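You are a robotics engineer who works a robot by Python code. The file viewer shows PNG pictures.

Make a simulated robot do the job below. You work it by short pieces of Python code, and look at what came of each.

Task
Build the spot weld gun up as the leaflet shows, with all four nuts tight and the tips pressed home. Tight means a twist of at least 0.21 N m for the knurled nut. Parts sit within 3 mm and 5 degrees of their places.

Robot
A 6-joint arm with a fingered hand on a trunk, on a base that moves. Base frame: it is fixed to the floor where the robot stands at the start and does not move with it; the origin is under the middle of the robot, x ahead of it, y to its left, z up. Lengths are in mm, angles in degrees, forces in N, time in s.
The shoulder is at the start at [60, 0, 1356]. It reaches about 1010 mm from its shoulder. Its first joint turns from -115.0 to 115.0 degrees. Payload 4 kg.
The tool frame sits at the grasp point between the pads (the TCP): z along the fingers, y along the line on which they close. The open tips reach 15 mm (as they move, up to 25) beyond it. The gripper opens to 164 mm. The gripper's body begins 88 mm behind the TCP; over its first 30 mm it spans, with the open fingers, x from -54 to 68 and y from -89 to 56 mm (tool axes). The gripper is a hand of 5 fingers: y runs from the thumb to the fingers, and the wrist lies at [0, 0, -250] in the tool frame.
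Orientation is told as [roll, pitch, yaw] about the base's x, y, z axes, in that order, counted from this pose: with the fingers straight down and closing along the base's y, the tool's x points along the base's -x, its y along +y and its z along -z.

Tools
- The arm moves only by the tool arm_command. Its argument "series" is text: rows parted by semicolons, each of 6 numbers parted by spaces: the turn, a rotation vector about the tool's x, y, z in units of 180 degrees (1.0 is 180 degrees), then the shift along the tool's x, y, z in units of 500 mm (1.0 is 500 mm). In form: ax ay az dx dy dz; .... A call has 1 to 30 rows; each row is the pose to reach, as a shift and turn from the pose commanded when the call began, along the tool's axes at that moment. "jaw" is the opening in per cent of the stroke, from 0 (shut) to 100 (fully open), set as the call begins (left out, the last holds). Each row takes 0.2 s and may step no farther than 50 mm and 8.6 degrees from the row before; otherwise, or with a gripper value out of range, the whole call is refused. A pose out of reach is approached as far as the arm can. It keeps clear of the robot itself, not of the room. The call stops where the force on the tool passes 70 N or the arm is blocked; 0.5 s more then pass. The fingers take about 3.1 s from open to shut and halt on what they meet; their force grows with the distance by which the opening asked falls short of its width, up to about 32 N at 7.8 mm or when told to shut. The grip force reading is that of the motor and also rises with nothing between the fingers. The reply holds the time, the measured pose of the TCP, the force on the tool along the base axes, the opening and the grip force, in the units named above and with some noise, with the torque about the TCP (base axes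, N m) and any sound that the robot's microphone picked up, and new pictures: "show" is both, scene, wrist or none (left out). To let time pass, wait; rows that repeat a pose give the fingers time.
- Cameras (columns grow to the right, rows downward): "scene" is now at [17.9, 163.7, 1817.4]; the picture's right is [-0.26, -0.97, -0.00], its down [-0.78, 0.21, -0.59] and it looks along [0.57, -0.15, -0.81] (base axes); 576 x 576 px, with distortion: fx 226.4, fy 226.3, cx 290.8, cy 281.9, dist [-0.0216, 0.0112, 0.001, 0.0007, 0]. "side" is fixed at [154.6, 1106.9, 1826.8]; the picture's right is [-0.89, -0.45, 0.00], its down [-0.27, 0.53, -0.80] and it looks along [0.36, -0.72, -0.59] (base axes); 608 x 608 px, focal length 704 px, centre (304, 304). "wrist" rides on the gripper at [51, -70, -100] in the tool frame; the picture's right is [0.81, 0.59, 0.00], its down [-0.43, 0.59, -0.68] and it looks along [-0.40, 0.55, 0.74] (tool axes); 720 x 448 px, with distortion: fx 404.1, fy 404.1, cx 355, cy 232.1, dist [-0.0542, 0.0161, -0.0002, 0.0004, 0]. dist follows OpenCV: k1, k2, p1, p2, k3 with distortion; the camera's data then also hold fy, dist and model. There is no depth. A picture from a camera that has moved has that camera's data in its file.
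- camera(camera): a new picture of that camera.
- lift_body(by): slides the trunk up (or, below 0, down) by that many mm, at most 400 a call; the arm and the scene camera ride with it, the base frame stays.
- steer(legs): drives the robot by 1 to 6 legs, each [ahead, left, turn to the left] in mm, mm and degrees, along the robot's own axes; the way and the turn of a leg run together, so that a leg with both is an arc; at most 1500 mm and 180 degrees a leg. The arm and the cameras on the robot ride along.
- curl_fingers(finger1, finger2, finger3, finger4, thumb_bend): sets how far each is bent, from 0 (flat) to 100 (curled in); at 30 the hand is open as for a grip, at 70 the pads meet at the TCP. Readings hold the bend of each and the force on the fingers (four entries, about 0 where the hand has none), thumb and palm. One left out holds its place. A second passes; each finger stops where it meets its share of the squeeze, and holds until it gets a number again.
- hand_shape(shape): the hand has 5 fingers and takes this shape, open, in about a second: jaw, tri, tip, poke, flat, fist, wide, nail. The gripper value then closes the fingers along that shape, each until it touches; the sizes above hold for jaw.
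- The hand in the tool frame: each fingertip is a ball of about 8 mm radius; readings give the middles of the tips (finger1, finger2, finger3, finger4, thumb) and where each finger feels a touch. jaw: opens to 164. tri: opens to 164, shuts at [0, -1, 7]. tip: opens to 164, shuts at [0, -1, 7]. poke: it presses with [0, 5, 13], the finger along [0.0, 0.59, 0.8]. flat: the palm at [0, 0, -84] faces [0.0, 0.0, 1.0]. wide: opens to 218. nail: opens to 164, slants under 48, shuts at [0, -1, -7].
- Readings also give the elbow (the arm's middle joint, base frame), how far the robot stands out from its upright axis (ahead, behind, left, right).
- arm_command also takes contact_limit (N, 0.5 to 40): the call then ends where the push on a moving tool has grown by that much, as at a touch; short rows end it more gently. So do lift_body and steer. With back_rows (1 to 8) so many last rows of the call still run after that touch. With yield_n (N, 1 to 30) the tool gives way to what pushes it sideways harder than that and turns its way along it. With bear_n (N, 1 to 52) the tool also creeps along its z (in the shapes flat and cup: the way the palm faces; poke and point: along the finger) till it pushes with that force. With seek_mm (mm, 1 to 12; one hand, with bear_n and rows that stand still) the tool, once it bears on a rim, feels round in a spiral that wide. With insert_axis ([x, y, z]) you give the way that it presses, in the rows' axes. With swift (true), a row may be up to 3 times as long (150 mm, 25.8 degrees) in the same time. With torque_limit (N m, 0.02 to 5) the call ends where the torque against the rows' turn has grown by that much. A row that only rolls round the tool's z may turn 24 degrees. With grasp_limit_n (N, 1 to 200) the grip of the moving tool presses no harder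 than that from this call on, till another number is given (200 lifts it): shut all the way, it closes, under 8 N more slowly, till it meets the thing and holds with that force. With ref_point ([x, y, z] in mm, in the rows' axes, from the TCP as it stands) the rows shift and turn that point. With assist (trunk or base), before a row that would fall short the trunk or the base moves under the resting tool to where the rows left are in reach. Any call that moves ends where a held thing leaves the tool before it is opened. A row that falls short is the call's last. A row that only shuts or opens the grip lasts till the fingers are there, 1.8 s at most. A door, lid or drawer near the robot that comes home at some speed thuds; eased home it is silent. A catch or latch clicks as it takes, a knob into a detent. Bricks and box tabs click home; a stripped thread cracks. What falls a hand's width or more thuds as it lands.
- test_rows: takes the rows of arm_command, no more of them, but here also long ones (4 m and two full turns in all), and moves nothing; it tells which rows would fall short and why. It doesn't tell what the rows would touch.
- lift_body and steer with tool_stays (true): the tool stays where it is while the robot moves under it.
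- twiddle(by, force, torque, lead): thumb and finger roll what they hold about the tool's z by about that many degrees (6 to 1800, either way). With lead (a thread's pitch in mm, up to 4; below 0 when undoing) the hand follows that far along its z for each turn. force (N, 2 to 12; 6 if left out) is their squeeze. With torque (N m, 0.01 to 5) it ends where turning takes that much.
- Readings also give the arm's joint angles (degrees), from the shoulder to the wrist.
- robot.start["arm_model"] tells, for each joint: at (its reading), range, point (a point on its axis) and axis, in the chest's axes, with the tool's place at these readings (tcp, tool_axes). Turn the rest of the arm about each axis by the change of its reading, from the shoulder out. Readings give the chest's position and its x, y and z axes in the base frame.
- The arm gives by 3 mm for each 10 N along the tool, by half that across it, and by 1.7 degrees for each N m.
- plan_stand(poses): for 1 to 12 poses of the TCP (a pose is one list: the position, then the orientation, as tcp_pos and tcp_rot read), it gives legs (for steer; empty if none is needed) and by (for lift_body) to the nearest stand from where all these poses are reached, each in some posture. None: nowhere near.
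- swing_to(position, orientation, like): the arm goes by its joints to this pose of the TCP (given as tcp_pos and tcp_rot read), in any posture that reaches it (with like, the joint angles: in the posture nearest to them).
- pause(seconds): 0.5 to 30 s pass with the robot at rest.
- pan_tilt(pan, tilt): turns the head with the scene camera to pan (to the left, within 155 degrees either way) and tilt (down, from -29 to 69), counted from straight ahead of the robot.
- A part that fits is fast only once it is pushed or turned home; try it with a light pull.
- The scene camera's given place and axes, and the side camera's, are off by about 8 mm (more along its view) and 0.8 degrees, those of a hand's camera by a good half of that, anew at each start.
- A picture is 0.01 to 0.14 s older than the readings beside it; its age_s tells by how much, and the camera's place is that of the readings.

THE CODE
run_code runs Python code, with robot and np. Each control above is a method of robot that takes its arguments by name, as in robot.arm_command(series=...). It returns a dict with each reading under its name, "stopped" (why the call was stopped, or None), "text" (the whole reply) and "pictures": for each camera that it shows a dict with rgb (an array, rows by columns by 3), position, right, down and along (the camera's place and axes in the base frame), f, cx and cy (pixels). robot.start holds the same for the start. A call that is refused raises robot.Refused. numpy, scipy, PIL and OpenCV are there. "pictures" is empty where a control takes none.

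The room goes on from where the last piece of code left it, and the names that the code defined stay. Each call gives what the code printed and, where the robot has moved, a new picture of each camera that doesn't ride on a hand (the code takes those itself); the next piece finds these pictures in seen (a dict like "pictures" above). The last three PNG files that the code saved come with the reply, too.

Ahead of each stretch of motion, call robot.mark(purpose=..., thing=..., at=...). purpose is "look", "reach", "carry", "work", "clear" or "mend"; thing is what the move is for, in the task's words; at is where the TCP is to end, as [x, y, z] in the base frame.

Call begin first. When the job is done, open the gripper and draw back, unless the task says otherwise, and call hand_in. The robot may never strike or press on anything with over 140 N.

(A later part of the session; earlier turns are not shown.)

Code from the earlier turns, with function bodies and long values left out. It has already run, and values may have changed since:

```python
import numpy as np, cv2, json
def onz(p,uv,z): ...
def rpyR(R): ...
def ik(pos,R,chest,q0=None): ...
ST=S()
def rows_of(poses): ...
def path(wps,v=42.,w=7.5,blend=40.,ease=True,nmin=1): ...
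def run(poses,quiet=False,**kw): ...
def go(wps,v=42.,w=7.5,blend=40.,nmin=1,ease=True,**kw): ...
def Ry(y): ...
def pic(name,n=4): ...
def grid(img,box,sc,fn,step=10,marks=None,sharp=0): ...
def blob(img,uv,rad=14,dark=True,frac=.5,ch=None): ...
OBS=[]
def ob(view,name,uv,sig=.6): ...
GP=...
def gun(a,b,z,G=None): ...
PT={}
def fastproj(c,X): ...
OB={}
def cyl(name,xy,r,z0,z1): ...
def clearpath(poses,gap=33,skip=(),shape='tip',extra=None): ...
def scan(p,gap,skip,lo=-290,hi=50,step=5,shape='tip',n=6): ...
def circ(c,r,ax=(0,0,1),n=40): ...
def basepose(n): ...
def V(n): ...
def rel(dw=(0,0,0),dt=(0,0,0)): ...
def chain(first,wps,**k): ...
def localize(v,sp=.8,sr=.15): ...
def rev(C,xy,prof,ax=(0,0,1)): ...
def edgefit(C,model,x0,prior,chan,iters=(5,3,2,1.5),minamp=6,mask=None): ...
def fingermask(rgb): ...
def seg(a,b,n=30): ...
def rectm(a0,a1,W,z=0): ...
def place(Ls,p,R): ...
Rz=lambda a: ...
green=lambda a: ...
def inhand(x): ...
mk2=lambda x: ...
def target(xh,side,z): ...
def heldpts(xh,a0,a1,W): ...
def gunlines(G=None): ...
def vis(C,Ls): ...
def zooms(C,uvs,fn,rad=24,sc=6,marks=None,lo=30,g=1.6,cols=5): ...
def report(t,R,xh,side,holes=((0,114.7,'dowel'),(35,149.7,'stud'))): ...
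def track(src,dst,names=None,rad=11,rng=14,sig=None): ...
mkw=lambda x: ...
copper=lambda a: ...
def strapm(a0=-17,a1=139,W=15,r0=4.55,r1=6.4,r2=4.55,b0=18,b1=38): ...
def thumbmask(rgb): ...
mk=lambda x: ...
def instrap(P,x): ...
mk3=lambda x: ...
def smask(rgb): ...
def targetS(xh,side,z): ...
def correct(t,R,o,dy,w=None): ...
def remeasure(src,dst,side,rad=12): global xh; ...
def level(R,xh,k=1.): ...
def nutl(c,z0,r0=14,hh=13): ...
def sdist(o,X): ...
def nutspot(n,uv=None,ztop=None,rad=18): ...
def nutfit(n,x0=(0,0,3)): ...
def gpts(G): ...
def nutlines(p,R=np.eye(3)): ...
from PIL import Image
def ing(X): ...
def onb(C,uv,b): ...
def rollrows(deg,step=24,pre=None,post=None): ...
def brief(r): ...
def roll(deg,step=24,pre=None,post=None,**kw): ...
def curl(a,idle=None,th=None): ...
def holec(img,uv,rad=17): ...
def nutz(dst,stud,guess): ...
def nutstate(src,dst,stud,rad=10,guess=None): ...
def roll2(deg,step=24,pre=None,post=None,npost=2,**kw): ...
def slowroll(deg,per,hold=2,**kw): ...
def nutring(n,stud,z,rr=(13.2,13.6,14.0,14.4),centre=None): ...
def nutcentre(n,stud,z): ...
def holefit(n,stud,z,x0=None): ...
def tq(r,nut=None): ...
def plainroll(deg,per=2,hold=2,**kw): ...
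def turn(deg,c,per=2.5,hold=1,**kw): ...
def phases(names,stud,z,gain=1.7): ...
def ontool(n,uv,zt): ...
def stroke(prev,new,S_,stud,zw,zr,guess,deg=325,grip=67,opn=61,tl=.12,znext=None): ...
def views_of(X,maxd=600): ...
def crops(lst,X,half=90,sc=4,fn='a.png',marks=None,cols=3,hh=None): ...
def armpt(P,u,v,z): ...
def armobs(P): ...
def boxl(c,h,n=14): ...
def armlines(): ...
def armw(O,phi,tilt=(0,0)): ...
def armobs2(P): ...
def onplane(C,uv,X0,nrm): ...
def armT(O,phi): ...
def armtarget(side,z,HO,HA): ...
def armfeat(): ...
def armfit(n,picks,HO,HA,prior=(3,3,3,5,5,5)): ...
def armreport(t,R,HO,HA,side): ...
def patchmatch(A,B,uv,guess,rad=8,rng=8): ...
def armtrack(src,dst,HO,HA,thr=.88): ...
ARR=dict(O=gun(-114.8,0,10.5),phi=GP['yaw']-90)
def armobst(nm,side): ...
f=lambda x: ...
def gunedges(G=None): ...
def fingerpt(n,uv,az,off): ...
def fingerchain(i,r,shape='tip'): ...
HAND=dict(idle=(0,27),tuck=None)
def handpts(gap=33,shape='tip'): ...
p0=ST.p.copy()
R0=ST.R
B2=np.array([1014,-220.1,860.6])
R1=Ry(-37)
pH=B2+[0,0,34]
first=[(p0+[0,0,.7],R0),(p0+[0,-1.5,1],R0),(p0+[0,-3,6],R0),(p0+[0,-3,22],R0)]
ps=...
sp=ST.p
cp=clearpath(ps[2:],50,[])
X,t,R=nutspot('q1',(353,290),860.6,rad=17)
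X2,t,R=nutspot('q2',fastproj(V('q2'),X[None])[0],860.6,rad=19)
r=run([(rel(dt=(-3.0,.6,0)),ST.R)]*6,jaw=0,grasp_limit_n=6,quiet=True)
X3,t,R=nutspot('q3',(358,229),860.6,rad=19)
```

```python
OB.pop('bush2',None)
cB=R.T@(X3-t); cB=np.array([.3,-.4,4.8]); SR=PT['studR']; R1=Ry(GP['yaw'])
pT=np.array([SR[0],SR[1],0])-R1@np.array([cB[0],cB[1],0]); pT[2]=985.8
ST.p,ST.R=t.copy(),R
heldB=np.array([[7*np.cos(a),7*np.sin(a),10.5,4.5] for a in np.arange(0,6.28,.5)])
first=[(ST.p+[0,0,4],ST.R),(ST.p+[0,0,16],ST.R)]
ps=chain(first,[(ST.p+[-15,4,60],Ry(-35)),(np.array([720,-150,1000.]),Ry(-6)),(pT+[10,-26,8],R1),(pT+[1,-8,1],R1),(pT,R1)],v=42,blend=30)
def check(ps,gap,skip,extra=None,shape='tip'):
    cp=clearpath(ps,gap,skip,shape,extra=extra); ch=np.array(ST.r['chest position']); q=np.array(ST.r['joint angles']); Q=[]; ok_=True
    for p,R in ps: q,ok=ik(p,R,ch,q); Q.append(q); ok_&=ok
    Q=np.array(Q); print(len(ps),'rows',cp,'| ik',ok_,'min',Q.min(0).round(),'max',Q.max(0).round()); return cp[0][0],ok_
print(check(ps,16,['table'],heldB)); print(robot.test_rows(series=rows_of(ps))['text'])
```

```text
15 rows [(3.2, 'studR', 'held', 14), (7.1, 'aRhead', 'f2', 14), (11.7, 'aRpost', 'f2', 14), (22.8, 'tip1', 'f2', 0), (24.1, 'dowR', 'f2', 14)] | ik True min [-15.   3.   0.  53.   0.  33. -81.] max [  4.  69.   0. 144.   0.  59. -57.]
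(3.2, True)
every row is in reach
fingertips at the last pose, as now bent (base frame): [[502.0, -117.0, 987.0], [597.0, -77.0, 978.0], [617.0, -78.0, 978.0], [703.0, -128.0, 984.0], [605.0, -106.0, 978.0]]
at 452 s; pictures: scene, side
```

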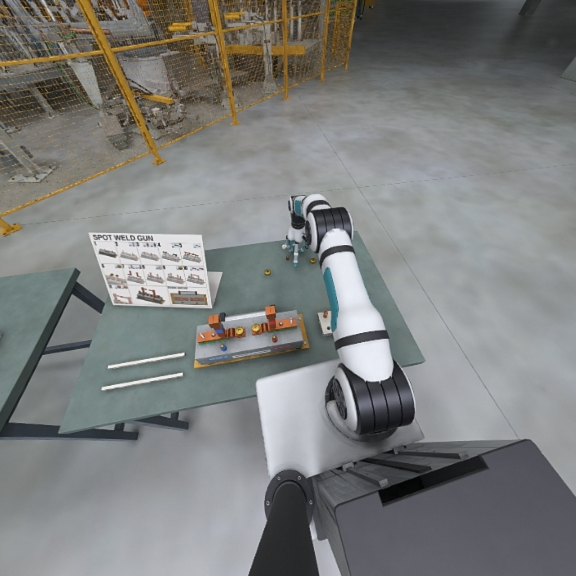

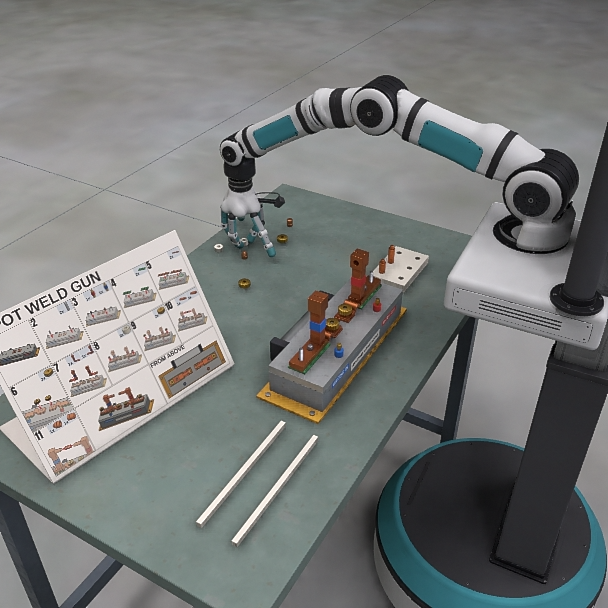

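```python
pT[2]=987
ps=chain(first,[(ST.p+[-15,4,60],Ry(-35)),(np.array([720,-150,1000.]),Ry(-6)),(pT+[4,-26,5],R1)],v=42,blend=30)
ps+=[(pT+[1,-16,2],R1),(pT+[0,-6,.5],R1),(pT,R1)]
robot.mark(purpose='carry',thing='white bush',at=[pT[0],pT[1],961.])
if check(ps,16,['table'],heldB)[0]>2:
    r=run(ps,quiet=True); brief(r); pic('q4'); C=V('q4')
    grid(C['rgb'],(0,0,720,448),2,'a.png',step=40,marks=vis(C,gunlines()+armw(ARR['O'],ARR['phi'])))
```

```text
17 rows [(4.3, 'studR', 'held', 16), (7.0, 'aRhead', 'f2', 16), (11.7, 'aRpost', 'f2', 16), (22.8, 'tip1', 'f2', 0), (25.1, 'dowR', 'f2', 16)] | ik True min [-15.   2.   0.  53.   0.  33. -81.] max [  4.  69.   0. 145.   0.  59. -57.]
t 456.7 | stop None | pos [606.2, -89.1, 987.7] rot [-0.1, 0.0, -3.5] j6 -71.4 | F [0.3, 0.3, 0.3] T [0.03, 0.0, 0.0] | gap 15.0 bend [25.0, 66.0, 66.0, 20.0, 67.0] ff [0.0, 4.2, 4.2, 0.1, 6.1, 0.0] |
at 457 s; pictures: scene, side, a.png
```

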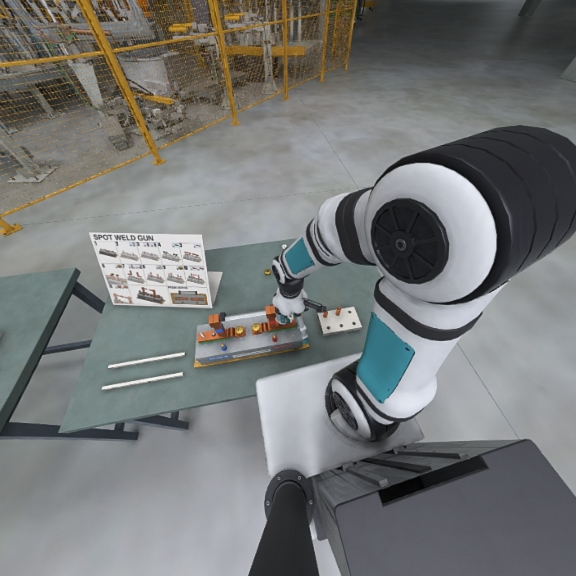

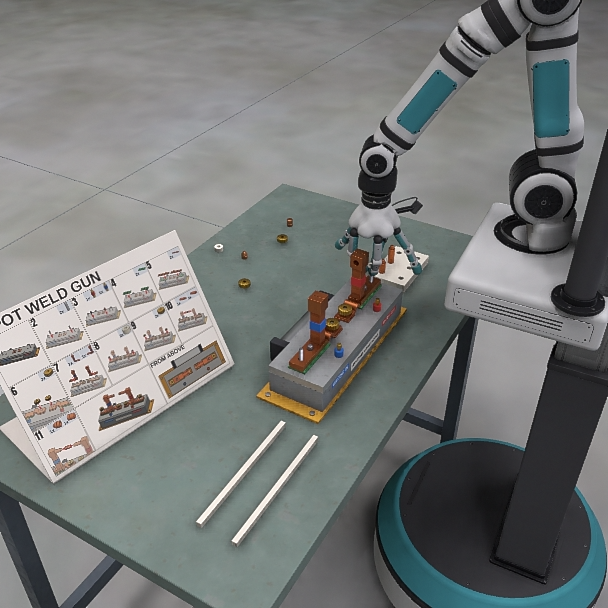

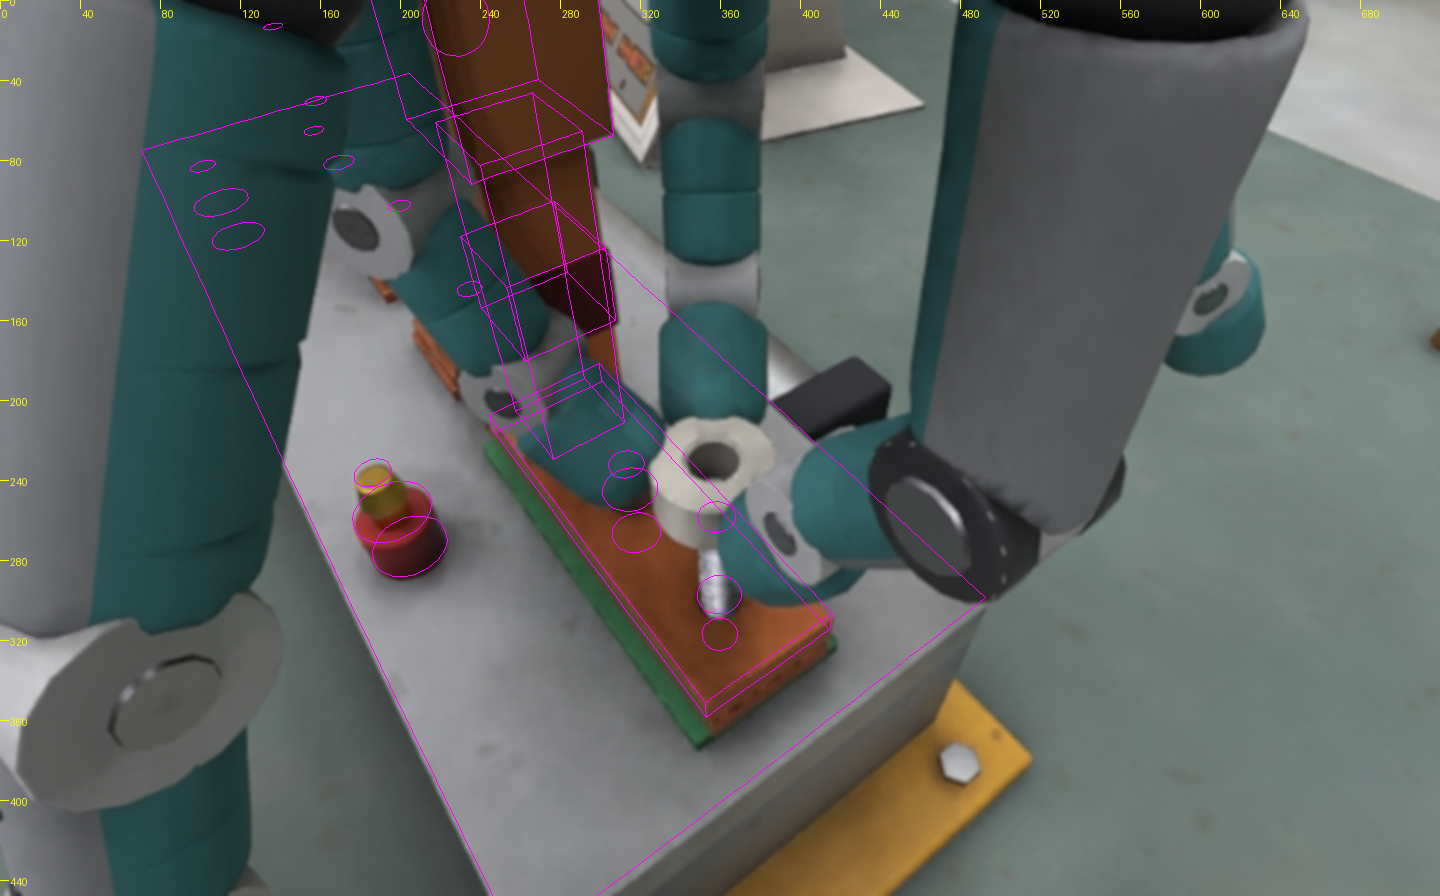

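```python
C=V('q4')
ks=['fitRedtop','topBR','plBR','boltBR']; U=fastproj(C,np.array([PT[k] for k in ks])); print(U)
ims=[grid(C['rgb'],(int(u)-18,int(v)-18,int(u)+18,int(v)+18),11,None,step=5,marks=[np.array([u,v])]) for u,v in U]
W=Image.new('RGB',(1600,400)); [W.paste(im,(400*i,0)) for i,im in enumerate(ims)]; W.save('a.png')
print(blob(C['rgb'],(356,230),19))
```

```text
[[186.08 236.18]
 [492.75 298.96]
 [516.08 376.78]
 [479.24 377.92]]
(array([356.45, 230.85]), (19.659571329752605, 26.48438262939453))
at 457 s; pictures: a.png
```

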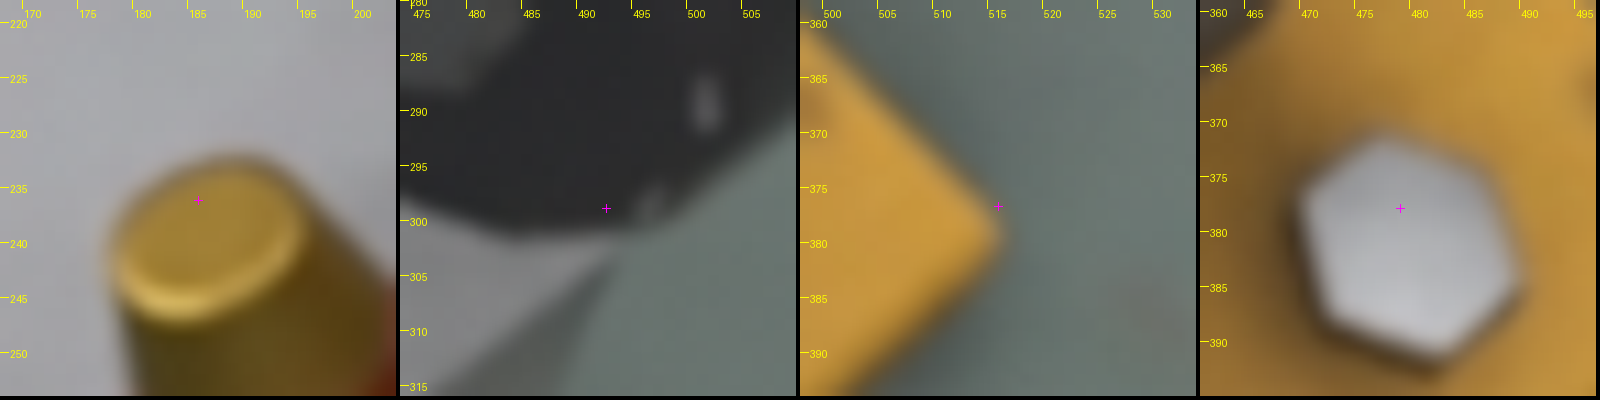

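```python
for k,uv in dict(fitRedtop=(186.6,239),plBR=(517,379.2),boltBR=(480,381),topBR=(494,301.6)).items(): ob('q4',k,uv,.4 if k!='topBR' else .8)
t,R=localize('q4'); c,s=blob(V('q4')['rgb'],(356,230),19)
for zt in (4.3,4.8,5.3):
    cB=ontool('q4',c,zt); print(zt,cB.round(2),'err',(SR[:2]-(t+R@cB)[:2]).round(2),'bottom z',(t+R@cB)[2]-10)
C=V('q4'); grid(C['rgb'],(280,190,440,370),5,'a.png',step=20,marks=vis(C,[circ(SR,4),circ(SR-[0,0,25.5],4),circ(SR-[0,0,25.5],4.55)]))
```

```text
q4 corr [ 0.43  1.08  0.53  0.06 -0.05  0.02] res {'fitRedtop': [-0.0, -0.0], 'plBR': [-0.0, 0.2], 'boltBR': [0.1, -0.4], 'topBR': [-0.2, 0.2]}
  pose [605.97 -88.59 988.21] [-0.04 -0.04 -3.5 ]
4.3 [ 0.48 -0.82  4.3 ] err [ 0.26 -1.03] bottom z 973.9060965413836
4.8 [ 0.24 -0.46  4.8 ] err [-0.01 -1.36] bottom z 973.4059888580884
5.3 [-0.   -0.11  5.3 ] err [-0.27 -1.7 ] bottom z 972.9058811747933
at 457 s; pictures: a.png
```

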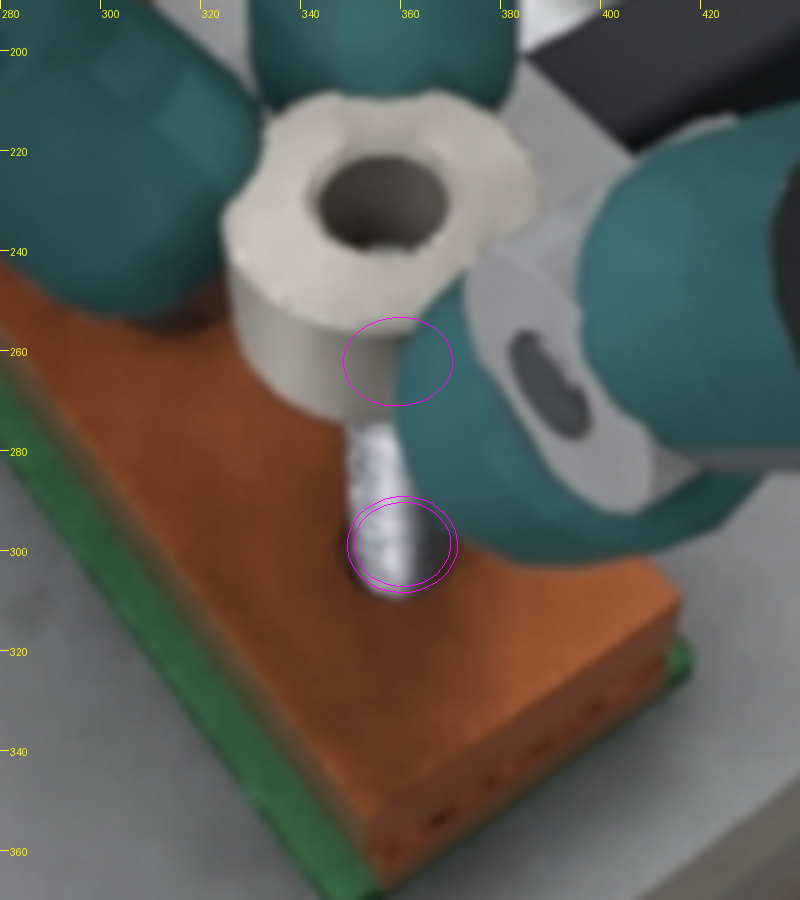

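```python
ST.p,ST.R=t.copy(),R; p1=ST.p+[-.1,-1.2,-3]
ps=[(p1,ST.R)]+[(p1-[0,0,z],ST.R) for z in (2,3.2,4.4,5.6,7,9,12,16,20,23,25)]
r=run(ps,contact_limit=2.2,quiet=True); brief(r)
pic('q5'); track('q4','q5',rad=8); t,R=localize('q5')
C=V('q5'); grid(C['rgb'],(100,0,560,448),2.5,'a.png',step=20)
```

```text
t 459.4 | stop None | pos [606.2, -91.6, 959.1] rot [0.0, 0.0, -3.6] j6 -71.6 | F [1.0, -0.2, 0.2] T [0.06, -0.01, 0.01] | gap 14.7 bend [25.0, 66.0, 66.0, 20.0, 67.0] ff [0.0, 4.2, 4.4, 0.1, 6.4, 0.6] | 
lost topBR 0.59
q5 corr [-0.39  0.79  0.33  0.04 -0.04  0.09] res {'fitRedtop': [-0.1, 0.0], 'plBR': [-0.2, 0.0], 'boltBR': [0.2, -0.1]}
  pose [605.36 -90.36 959.03] [-0.07 -0.01 -3.47]
at 459 s; pictures: scene, side, a.png
```

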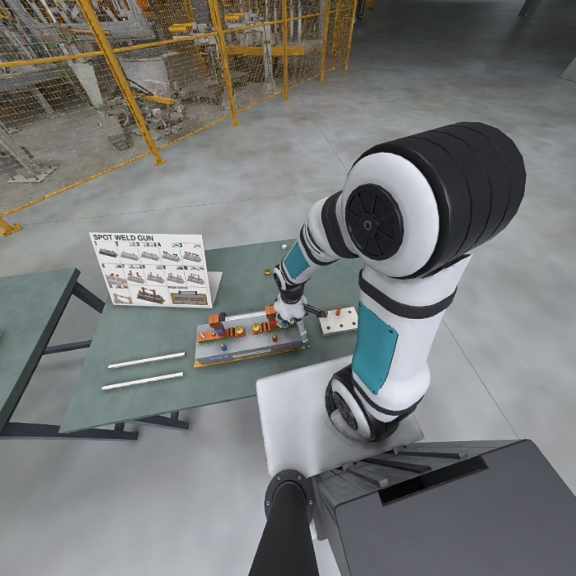

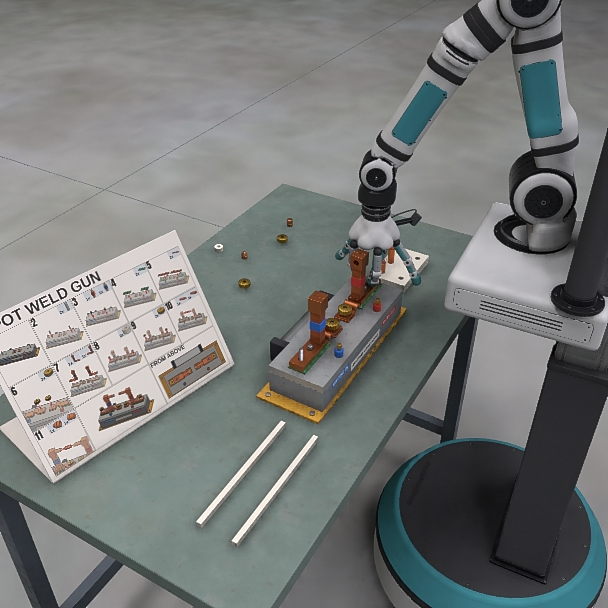

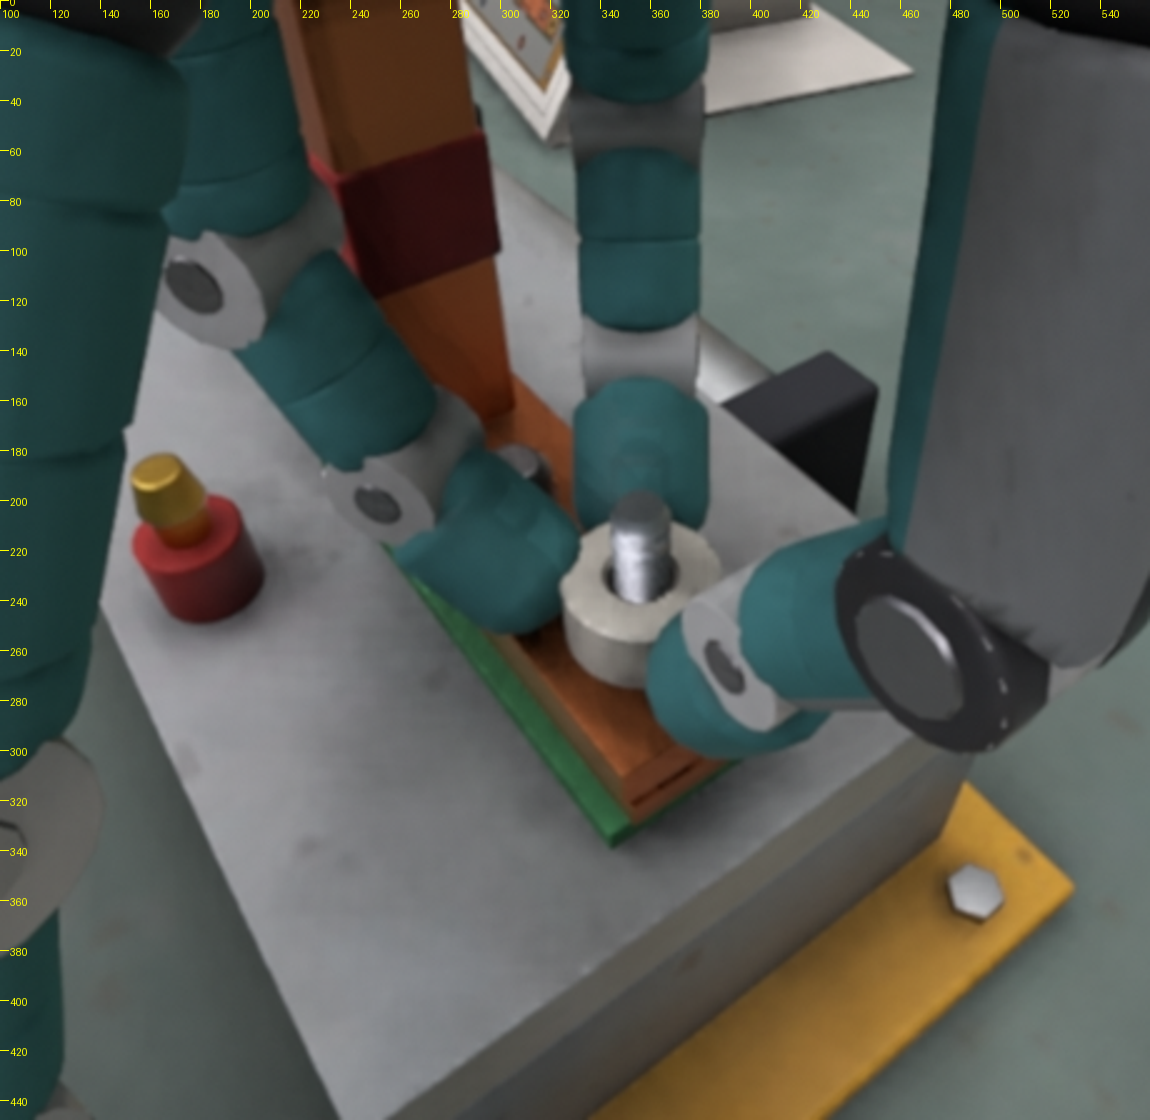

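```python
ST.p=t.copy(); p0=ST.p.copy()
robot.mark(purpose='clear',thing='white bush',at=(p0+[0,-20,32]).tolist())
ps=[(p0+[0,0,.5],ST.R),(p0+[0,0,1],ST.R),(p0+[0,0,5],ST.R),(p0+[0,-1,16],ST.R),(p0+[-.5,-8,27],ST.R),(p0+[0,-20,33],ST.R)]
r=run(ps,jaw=21,quiet=True); brief(r)
pic('q6'); track('q4','q6',rad=8); t,R=localize('q6')
C=V('q6'); grid(C['rgb'],(180,0,500,380),3,'a.png',step=20,marks=vis(C,[circ(SR-[0,0,16.5],11.2),circ(SR,3.5)]))
B1=np.array([1053.3,-163.3,860.6]); scan([B1[0],B1[1],866.5],34,['bush1','table'],lo=-262,hi=-100,n=5)
```

```text
t 462.1 | stop None | pos [605.3, -112.3, 991.2] rot [0.1, 0.1, -3.6] j6 -75.5 | F [0.2, 1.1, 0.1] T [0.01, -0.03, 0.01] | gap 34.7 bend [0.0, 62.0, 62.0, 0.0, 62.0] ff [0.0, 0.0, 0.0, 0.0, 0.0, 0.1] | 
lost topBR 0.34
q6 corr [ 0.32  0.57  0.53  0.04 -0.04  0.03] res {'fitRedtop': [-0.0, -0.0], 'plBR': [-0.0, 0.1], 'boltBR': [0.1, -0.2]}
  pose [ 605.82 -111.5   991.59] [ 0.09 -0.01 -3.54]
    -197 [(31.8, 'tip1', 'f4'), (38.4, 'nutC', 'f4')]
    -127 [(31.2, 'nutD', 'f4'), (31.4, 'tip1', 'th')]
    -262 [(24.1, 'tip1', 'f3'), (96.8, 'nutD', 'f2')]
at 462 s; pictures: scene, side, a.png
```

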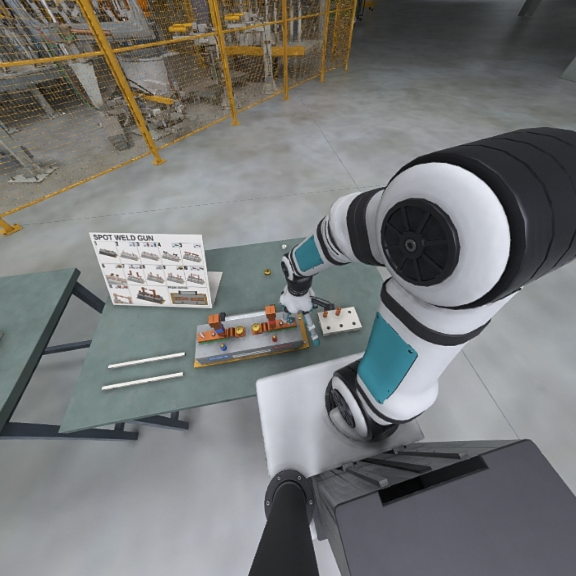

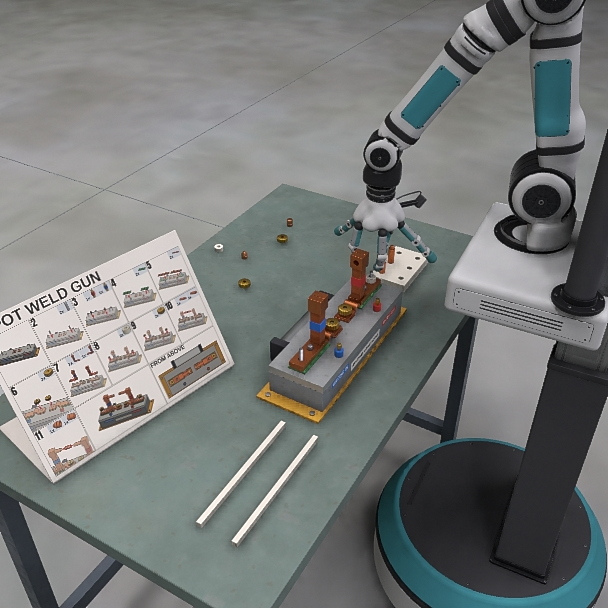

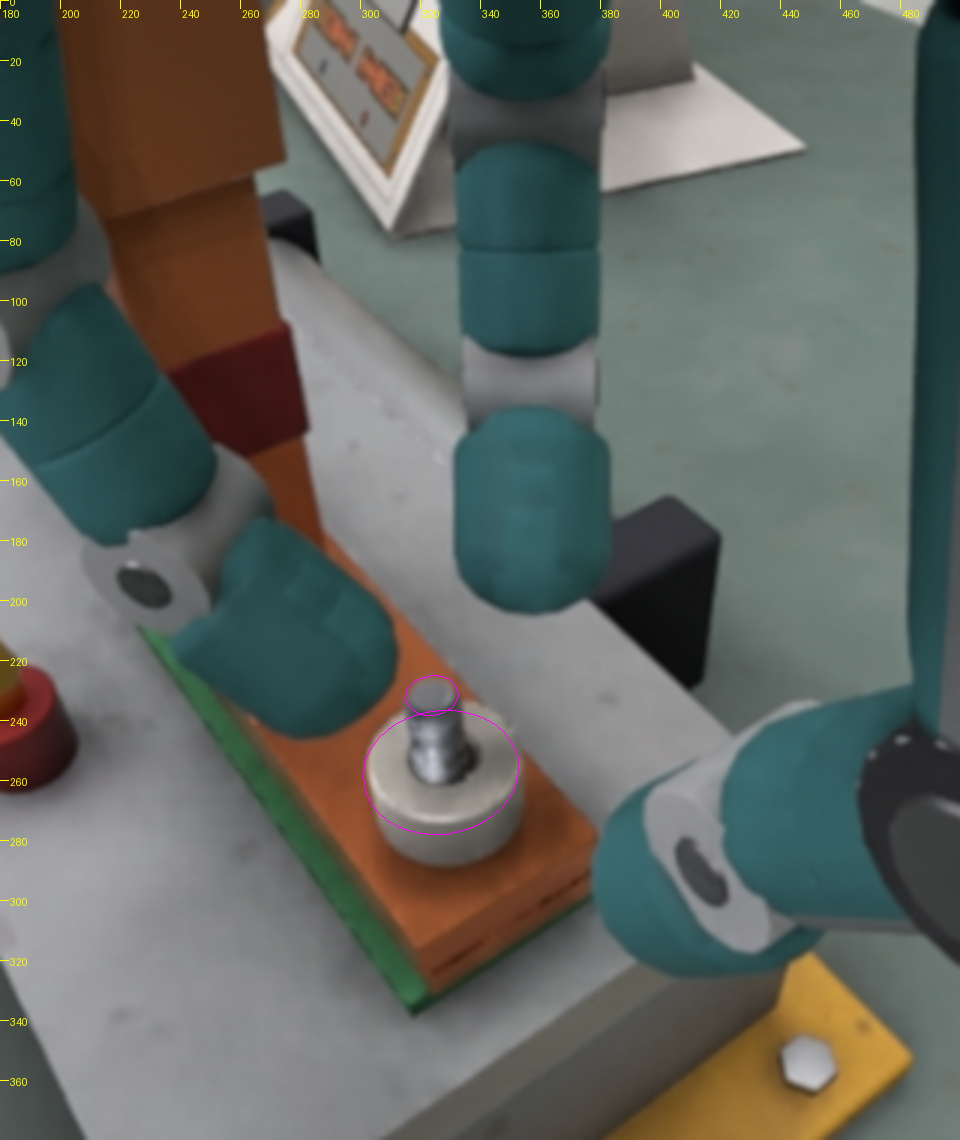

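```python
C=V('q6')
grid(C['rgb'],(280,215,400,345),8,'a.png',step=10,sharp=1.5)
def zat(C,uv,a,b):
    X=gun(a,b,0); zs=np.arange(-5,140,.05); U=fastproj(C,np.c_[np.full(len(zs),X[0]),np.full(len(zs),X[1]),X[2]+zs]); e=np.linalg.norm(U-np.array(uv),axis=1); i=e.argmin(); return round(zs[i],1),(np.array(uv)-U[i]).round(1)
print('bush top centre',zat(C,(327,253.5),-149.8,0))
print('foot corner',zat(C,(320,316.7),-167.3,-15.8),'green top',zat(C,(317.7,334.3),-169,-19),'green bottom',ing(onz(C,(318,338.7),923)))
```

```text
bush top centre (np.float64(29.6), array([ 0.3, -0.1]))
foot corner (np.float64(17.5), array([ 0.1, -0. ])) green top (np.float64(8.3), array([ 0.1, -0. ])) green bottom [-166.91  -18.39    0.02]
at 462 s; pictures: a.png
```

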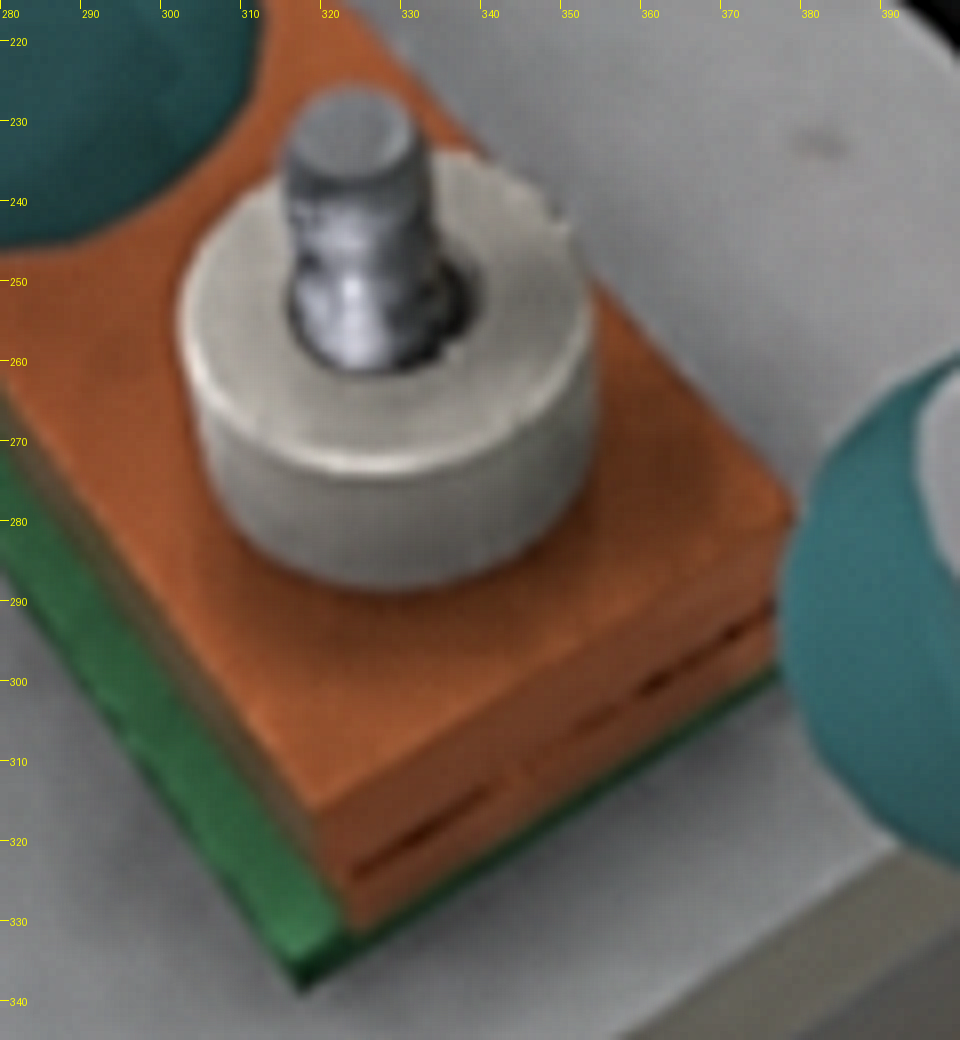

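```python
import inspect
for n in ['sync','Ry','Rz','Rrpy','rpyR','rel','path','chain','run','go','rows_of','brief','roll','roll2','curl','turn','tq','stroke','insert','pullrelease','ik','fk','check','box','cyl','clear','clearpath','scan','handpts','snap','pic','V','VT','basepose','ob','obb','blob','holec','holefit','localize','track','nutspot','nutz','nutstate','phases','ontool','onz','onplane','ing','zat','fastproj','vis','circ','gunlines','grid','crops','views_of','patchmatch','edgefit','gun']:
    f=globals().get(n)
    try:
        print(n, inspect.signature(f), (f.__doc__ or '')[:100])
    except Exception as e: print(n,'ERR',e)
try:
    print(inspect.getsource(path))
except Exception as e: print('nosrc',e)
print(ST.p, rpyR(ST.R))
print({k:(v if not isinstance(v,dict) else '...') for k,v in ST.r.items() if k not in('text','pictures')})
print(list(OB.keys()) if isinstance(OB,dict) else type(OB))
print(HAND)
```

```text
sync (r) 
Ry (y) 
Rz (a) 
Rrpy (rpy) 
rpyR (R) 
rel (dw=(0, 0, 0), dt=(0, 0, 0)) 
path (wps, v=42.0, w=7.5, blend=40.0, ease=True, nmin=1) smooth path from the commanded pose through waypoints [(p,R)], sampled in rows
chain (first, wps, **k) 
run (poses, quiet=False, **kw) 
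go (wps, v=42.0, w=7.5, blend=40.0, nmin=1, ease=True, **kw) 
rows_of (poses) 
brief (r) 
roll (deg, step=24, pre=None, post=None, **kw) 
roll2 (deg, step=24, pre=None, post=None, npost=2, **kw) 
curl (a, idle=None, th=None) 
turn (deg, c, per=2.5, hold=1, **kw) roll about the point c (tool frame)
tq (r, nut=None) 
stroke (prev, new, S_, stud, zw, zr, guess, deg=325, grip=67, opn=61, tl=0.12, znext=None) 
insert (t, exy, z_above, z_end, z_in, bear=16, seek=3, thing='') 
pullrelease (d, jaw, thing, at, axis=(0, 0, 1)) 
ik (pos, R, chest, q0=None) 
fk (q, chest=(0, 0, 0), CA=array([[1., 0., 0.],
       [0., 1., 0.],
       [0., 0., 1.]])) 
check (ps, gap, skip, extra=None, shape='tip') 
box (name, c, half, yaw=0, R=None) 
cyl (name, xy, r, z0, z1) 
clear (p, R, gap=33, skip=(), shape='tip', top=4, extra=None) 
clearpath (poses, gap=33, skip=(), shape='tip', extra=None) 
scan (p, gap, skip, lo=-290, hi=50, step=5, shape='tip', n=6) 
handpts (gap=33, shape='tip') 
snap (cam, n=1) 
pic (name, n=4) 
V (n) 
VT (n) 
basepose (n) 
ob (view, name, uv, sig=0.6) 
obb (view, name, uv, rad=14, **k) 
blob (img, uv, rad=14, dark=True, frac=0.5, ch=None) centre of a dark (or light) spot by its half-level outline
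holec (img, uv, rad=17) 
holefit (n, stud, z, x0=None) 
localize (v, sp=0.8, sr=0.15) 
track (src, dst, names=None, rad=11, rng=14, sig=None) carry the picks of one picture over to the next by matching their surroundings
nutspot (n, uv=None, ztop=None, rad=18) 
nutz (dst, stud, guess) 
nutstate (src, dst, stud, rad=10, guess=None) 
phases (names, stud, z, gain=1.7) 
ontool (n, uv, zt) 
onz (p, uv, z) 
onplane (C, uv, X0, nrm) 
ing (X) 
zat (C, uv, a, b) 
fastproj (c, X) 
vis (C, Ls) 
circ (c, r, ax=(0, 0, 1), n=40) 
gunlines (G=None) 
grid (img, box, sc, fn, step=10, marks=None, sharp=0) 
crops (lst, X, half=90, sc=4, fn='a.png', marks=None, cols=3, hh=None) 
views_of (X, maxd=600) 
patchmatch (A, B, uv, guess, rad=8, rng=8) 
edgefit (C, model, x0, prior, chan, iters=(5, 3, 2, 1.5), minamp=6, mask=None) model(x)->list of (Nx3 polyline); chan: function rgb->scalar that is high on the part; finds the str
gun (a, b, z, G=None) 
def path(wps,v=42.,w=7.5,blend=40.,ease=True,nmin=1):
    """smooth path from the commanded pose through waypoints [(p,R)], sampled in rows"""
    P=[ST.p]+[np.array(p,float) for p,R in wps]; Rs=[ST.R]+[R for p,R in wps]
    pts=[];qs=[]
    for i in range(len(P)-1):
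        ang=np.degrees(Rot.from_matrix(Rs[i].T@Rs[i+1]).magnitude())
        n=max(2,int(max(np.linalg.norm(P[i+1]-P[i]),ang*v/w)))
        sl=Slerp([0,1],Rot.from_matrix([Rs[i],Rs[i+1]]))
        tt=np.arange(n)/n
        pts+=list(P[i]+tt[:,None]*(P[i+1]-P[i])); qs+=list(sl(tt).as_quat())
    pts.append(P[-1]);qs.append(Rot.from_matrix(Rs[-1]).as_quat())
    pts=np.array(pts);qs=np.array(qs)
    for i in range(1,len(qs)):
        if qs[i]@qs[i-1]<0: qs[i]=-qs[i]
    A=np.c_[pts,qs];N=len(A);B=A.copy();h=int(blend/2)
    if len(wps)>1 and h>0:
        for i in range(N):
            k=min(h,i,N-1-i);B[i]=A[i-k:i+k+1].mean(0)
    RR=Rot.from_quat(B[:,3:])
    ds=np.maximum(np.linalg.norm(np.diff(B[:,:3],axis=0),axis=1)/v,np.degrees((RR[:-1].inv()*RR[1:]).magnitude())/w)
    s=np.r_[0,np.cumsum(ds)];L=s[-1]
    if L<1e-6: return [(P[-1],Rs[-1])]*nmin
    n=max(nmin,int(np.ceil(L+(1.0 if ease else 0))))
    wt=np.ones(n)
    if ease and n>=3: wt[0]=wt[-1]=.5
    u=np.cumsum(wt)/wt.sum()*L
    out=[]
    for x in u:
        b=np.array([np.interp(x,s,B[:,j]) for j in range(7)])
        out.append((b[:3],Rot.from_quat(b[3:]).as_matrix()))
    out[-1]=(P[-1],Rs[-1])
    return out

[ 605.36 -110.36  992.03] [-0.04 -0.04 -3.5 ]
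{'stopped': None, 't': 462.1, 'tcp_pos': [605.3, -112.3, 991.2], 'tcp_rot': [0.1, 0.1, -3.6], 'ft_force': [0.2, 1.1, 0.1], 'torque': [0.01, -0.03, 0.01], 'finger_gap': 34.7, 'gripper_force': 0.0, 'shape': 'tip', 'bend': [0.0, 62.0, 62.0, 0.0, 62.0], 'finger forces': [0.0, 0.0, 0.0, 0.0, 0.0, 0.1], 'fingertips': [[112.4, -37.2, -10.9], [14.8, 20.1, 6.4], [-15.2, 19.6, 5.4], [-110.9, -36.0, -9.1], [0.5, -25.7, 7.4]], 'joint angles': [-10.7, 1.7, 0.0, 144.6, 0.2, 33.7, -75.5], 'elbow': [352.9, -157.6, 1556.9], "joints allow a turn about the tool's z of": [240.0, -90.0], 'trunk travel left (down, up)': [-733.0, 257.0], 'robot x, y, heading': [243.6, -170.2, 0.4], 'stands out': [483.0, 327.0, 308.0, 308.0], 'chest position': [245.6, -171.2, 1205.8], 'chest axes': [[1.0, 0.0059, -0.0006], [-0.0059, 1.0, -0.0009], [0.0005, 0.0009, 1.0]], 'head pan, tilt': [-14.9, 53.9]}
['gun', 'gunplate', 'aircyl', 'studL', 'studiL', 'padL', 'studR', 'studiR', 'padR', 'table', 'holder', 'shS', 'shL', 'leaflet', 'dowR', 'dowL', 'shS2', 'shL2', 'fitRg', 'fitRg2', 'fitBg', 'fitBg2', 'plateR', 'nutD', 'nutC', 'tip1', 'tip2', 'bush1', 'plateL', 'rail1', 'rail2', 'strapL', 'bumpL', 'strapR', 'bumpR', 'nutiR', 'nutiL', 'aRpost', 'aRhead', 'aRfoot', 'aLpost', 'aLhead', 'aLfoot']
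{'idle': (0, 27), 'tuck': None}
at 462 s; pictures: none, as the robot has not moved
```

```python
print({k:np.round(v,1).tolist() for k,v in PT.items()})
for k,v in list(OB.items())[:30]: print(k,[np.round(x,1).tolist() if not isinstance(x,str) else x for x in v[:3]])
for v in ['q1','q2','q3','q4','q5','q6','p4','p5','p6','p7']:
    print(v,np.round(basepose(v)[0],1),rpyR(basepose(v)[1]),[(o[1],o[2].round(0).tolist()) for o in OBS if o[0]==v])
Image.fromarray(V('q2')['rgb']).save('a.png');Image.fromarray(V('q6')['rgb']).save('b.png')
```

```text
{'holeL': [621.0, 173.8, 923.0], 'studL': [623.0, 208.8, 967.0], 'studiL': [616.0, 87.1, 945.2], 'holeBlue': [572.1, 146.6, 923.0], 'topBL': [679.5, 235.0, 923.0], 'boltBL': [675.7, 248.5, 860.7], 'plBL': [695.7, 259.2, 856.3], 'padLBL': [633.8, 101.7, 927.5], 'padLBR': [632.0, 70.6, 927.5], 'topFL': [560.0, 241.9, 923.0], 'boltFL': [575.8, 254.3, 860.7], 'plFL': [557.2, 267.3, 856.3], 'padLFL': [599.9, 103.6, 927.5], 'padLFR': [598.1, 72.6, 927.5], 'holeR': [607.7, -55.4, 923.0], 'studR': [605.7, -90.4, 967.0], 'studiR': [612.7, 31.2, 945.2], 'holeRed': [562.4, -22.8, 923.0], 'topBR': [658.8, -123.0, 923.0], 'boltBR': [653.5, -136.0, 860.7], 'plBR': [672.1, -148.9, 856.3], 'padRBL': [630.6, 45.8, 927.5], 'padRBR': [628.8, 14.7, 927.5], 'topFR': [539.4, -116.1, 923.0], 'boltFR': [553.6, -130.2, 860.7], 'plFR': [533.6, -140.9, 856.3], 'padRFL': [596.7, 47.7, 927.5], 'padRFR': [594.9, 16.7, 927.5], 's1a': [632.1, 328.5, 865.9], 's2a': [635.8, 393.4, 866.0], 'g1big': [850.3, -177.2, 855.0], 'bush2': [1014.0, -220.1, 861.2], 'armRs': [483.5, -338.1, 857.4], 'armRcorner': [501.3, -354.0, 857.8], 'dow1top': [582.0, -229.6, 895.1], 'holderBL': [654.0, -208.5, 870.8], 'shStop': [632.0, -232.2, 907.0], 'dow2top': [579.0, -279.3, 895.5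], 'nutC': [911.4, -55.1, 864.1], 'holderBR': [644.5, -357.7, 872.3], 'dow1base': [582.4, -229.5, 871.4], 'dow2base': [579.3, -279.3, 871.7], 'fitRtop': [626.0, -332.0, 899.9], 'armRb': [479.6, -303.1, 857.5], 'g1small': [816.3, -184.6, 854.7], 'g2small': [789.1, -287.0, 855.2], 'shLtop': [629.3, -282.7, 918.9], 'g2big': [818.6, -305.9, 855.2], 'nutD': [927.9, -274.4, 864.5], 'bush1': [1054.5, -163.9, 861.4], 'nutA': [472.1, 249.3, 864.7], 'studiLbase': [616.0, 87.1, 927.5], 'studLbase': [623.0, 208.8, 923.0], 'studiRbase': [612.7, 31.2, 927.5], 'studRbase': [605.7, -90.4, 923.0], 'dowLtop': [621.0, 173.8, 949.2], 'dowRtop': [607.7, -55.4, 949.2], 'nutB': [703.4, 480.6, 865.3], 'gpRa': [630.0, -10.6, 929.7], 'fitBluetop': [572.1, 146.6, 951.3], 'fitRedtop': [562.4, -22.8, 951.3], 'nutRtop': [612.7, 31.2, 947.2], 'nutLtop': [616.0, 87.1, 947.2]}
gun ['b', [609.9, 59.1, 887.9], [60.0, 180.0, 35.0]]
gunplate ['b', [614.9, 58.8, 853.9], [70.0, 204.0, 2.0]]
aircyl ['b', [689.8, 54.4, 887.9], [25.0, 105.0, 25.0]]
studL ['c', [623.7, 208.6, 945.4], 4]
studiL ['c', [616.5, 86.8, 934.4], 4]
padL ['b', [616.5, 86.8, 925.4], [17.0, 16.0, 2.5]]
studR ['c', [606.1, -90.9, 945.4], 4]
studiR ['c', [613.2, 30.9, 934.4], 4]
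padR ['b', [613.2, 30.9, 925.4], [17.0, 16.0, 2.5]]
table ['b', [770.0, 30.0, 830.5], [355.0, 590.0, 20.0]]
holder ['b', [605.0, -282.0, 862.0], [48.0, 74.0, 9.0]]
shS ['c', [632.7, -232.0, 885.5], 8]
shL ['c', [629.5, -282.2, 893.0], 8]
leaflet ['b', [920.0, 376.0, 982.0], [215.0, 155.0, 3.0]]
dowR ['c', [608.0, -55.5, 936.9], 6]
dowL ['c', [621.5, 174.1, 936.9], 6]
shS2 ['c', [632.7, -232.0, 889.0], 4.5]
shL2 ['c', [629.5, -282.2, 896.5], 4.5]
fitRg ['c', [562.8, -22.7, 930.6], 9]
fitRg2 ['c', [562.8, -22.7, 938.1], 5.5]
fitBg ['c', [572.7, 146.5, 930.6], 9]
fitBg2 ['c', [572.7, 146.5, 938.1], 5.5]
plateR ['b', [608.0, -58.8, 925.8], [19.0, 50.0, 2.0]]
nutD ['c', [927.8, -274.6, 858.0], 13]
nutC ['c', [911.9, -55.8, 858.0], 13]
tip1 ['c', [977.0, -162.0, 863.5], 8]
tip2 ['c', [952.0, -360.0, 861.5], 8]
bush1 ['c', [1053.7, -163.9, 856.5], 10]
plateL ['b', [621.9, 176.7, 925.8], [19.0, 50.0, 2.0]]
rail1 ['b', [622.0, 428.0, 856.5], [5.0, 130.0, 6.0]]
q1 [1019.3 -219.5  894.6] [ -0.02  -0.4  -36.75] []
q2 [1009.8 -218.7  866. ] [  0.07   0.3  -37.14] []
q3 [1012.5 -220.1  865.1] [  0.13   0.27 -37.12] []
q4 [605.5 -89.7 987.7] [-0.11  0.01 -3.52] [('fitRedtop', [187.0, 239.0]), ('plBR', [517.0, 379.0]), ('boltBR', [480.0, 381.0]), ('topBR', [494.0, 302.0])]
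q5 [605.7 -91.1 958.7] [-0.11  0.03 -3.56] [('fitRedtop', [162.0, 188.0]), ('plBR', [531.0, 355.0]), ('boltBR', [490.0, 356.0])]
q6 [ 605.5 -112.1  991.1] [ 0.05  0.03 -3.56] [('fitRedtop', [170.0, 215.0]), ('plBR', [485.0, 353.0]), ('boltBR', [449.0, 354.0])]
p4 [ 617.5  147.1 1074.5] [ 4.22  0.26 -3.48] [('topFL', [218.0, 349.0]), ('fitBluetop', [304.0, 439.0])]
p5 [ 621.4  151.8 1073.1] [ 2.67 -0.22 -3.47] [('topFL', [209.0, 351.0])]
p6 [ 619.9  149.7 1060.1] [ 2.88 -0.08 -3.48] [('topFL', [205.0, 338.0])]
p7 [ 620.1  150.5 1040.1] [ 2.79 -0.19 -3.48] [('topFL', [194.0, 322.0]), ('fitBluetop', [288.0, 420.0])]
at 462 s; pictures: a.png, b.png
```

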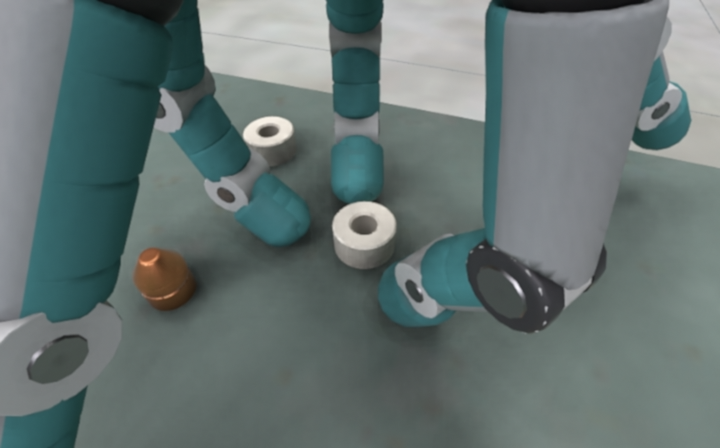

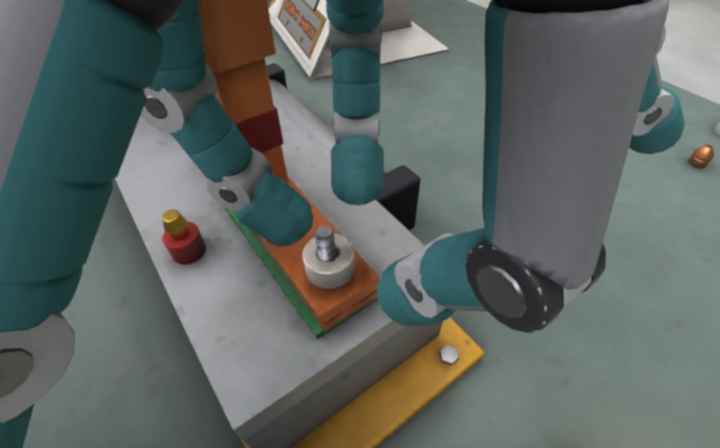

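```python
B1=np.array([1053.3,-163.3,860.6])
for n in ['q1','q2','q3']:
    C=V(n);u=fastproj(C,B1)[0]
    try:
        c,s=blob(C['rgb'],u,12);print(n,u,c,s,onz(C,c,860.6))
    except Exception as e: print(n,u,e)
scan([1053.3,-163.3,866.3],36,('table','bush1'))
cyl('bushR',PT['studR'][:2],11.2,941,952)
hov=np.array([B1[0],B1[1],897.])
ps=path([([650,-150,1000],Ry(-10)),([1000,-165,960],Ry(-180)),(hov,Ry(-197))],blend=70)
print(check(ps,36,('table',)))
```

```text
q1 [266.25 192.41] [266.88 189.92] (14.306930541992188, 28.7861328125) [1054.95 -162.82  860.6 ]
q2 [265.39 131.95] [267.97 131.48] (11.365482330322266, 19.552303314208984) [1053.92 -164.25  860.6 ]
q3 [259.44 133.44] [254.6 135.8] (17.7970708211263, 26.950632731119793) [1051.19 -162.04  860.6 ]
    15 [(31.7, 'tip1', 'f1'), (32.8, 'nutD', 'f1')]
    -55 [(31.2, 'tip1', 'th'), (38.1, 'nutC', 'f1')]
    -130 [(30.4, 'tip1', 'f4'), (33.8, 'nutD', 'f4')]
    -270 [(29.5, 'tip1', 'f3'), (96.9, 'nutD', 'f2')]
    -200 [(29.5, 'tip1', 'f3'), (38.1, 'nutC', 'f4')]
28 rows [(9.5, 'studR', 'f2', 0), (19.3, 'aRhead', 'f2', 0), (23.0, 'bush1', 'f2', 27), (24.4, 'bushR', 'f2', 0), (26.3, 'aRpost', 'f2', 0)] | ik True min [ -8.   3.   0.  30.   0.  34. -76.] max [ -0.  78.   0. 142.   0.  71. 108.]
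(9.5, True)
at 462 s; pictures: none, as the robot has not moved
```

```python
robot.mark(purpose='reach',thing='second bush',at=[1053.3,-163.3,866.3])
r=run(ps,quiet=True,jaw=22); brief(r)
pic('r1'); C=V('r1'); u=fastproj(C,B1)[0]; print(u)
X,t,R=nutspot('r1',u,860.6,rad=12)
grid(C['rgb'],(180,80,540,330),2.5,'a.png',step=20,marks=vis(C,[circ(X,11.2),circ(X,4.5),circ(X-[0,0,10],11.2)]))
```

```text
t 468.2 | stop None | pos [1056.8, -164.6, 896.1] rot [-0.1, -0.1, 163.0] j6 107.4 | F [-0.3, -0.2, -0.9] T [0.01, 0.02, -0.04] | gap 35.7 bend [0.0, 61.0, 61.0, 0.0, 62.0] ff [0.0, 0.0, 0.0, 0.0, 0.1, 0.0] | 
[364.65 276.16]
r1 hole px [361.48 276.38] (20.044591267903645, 21.7616449991862) world [1054.13 -164.26  860.6 ] tool [-2.32  0.76 35.62]
at 468 s; pictures: scene, side, a.png
```

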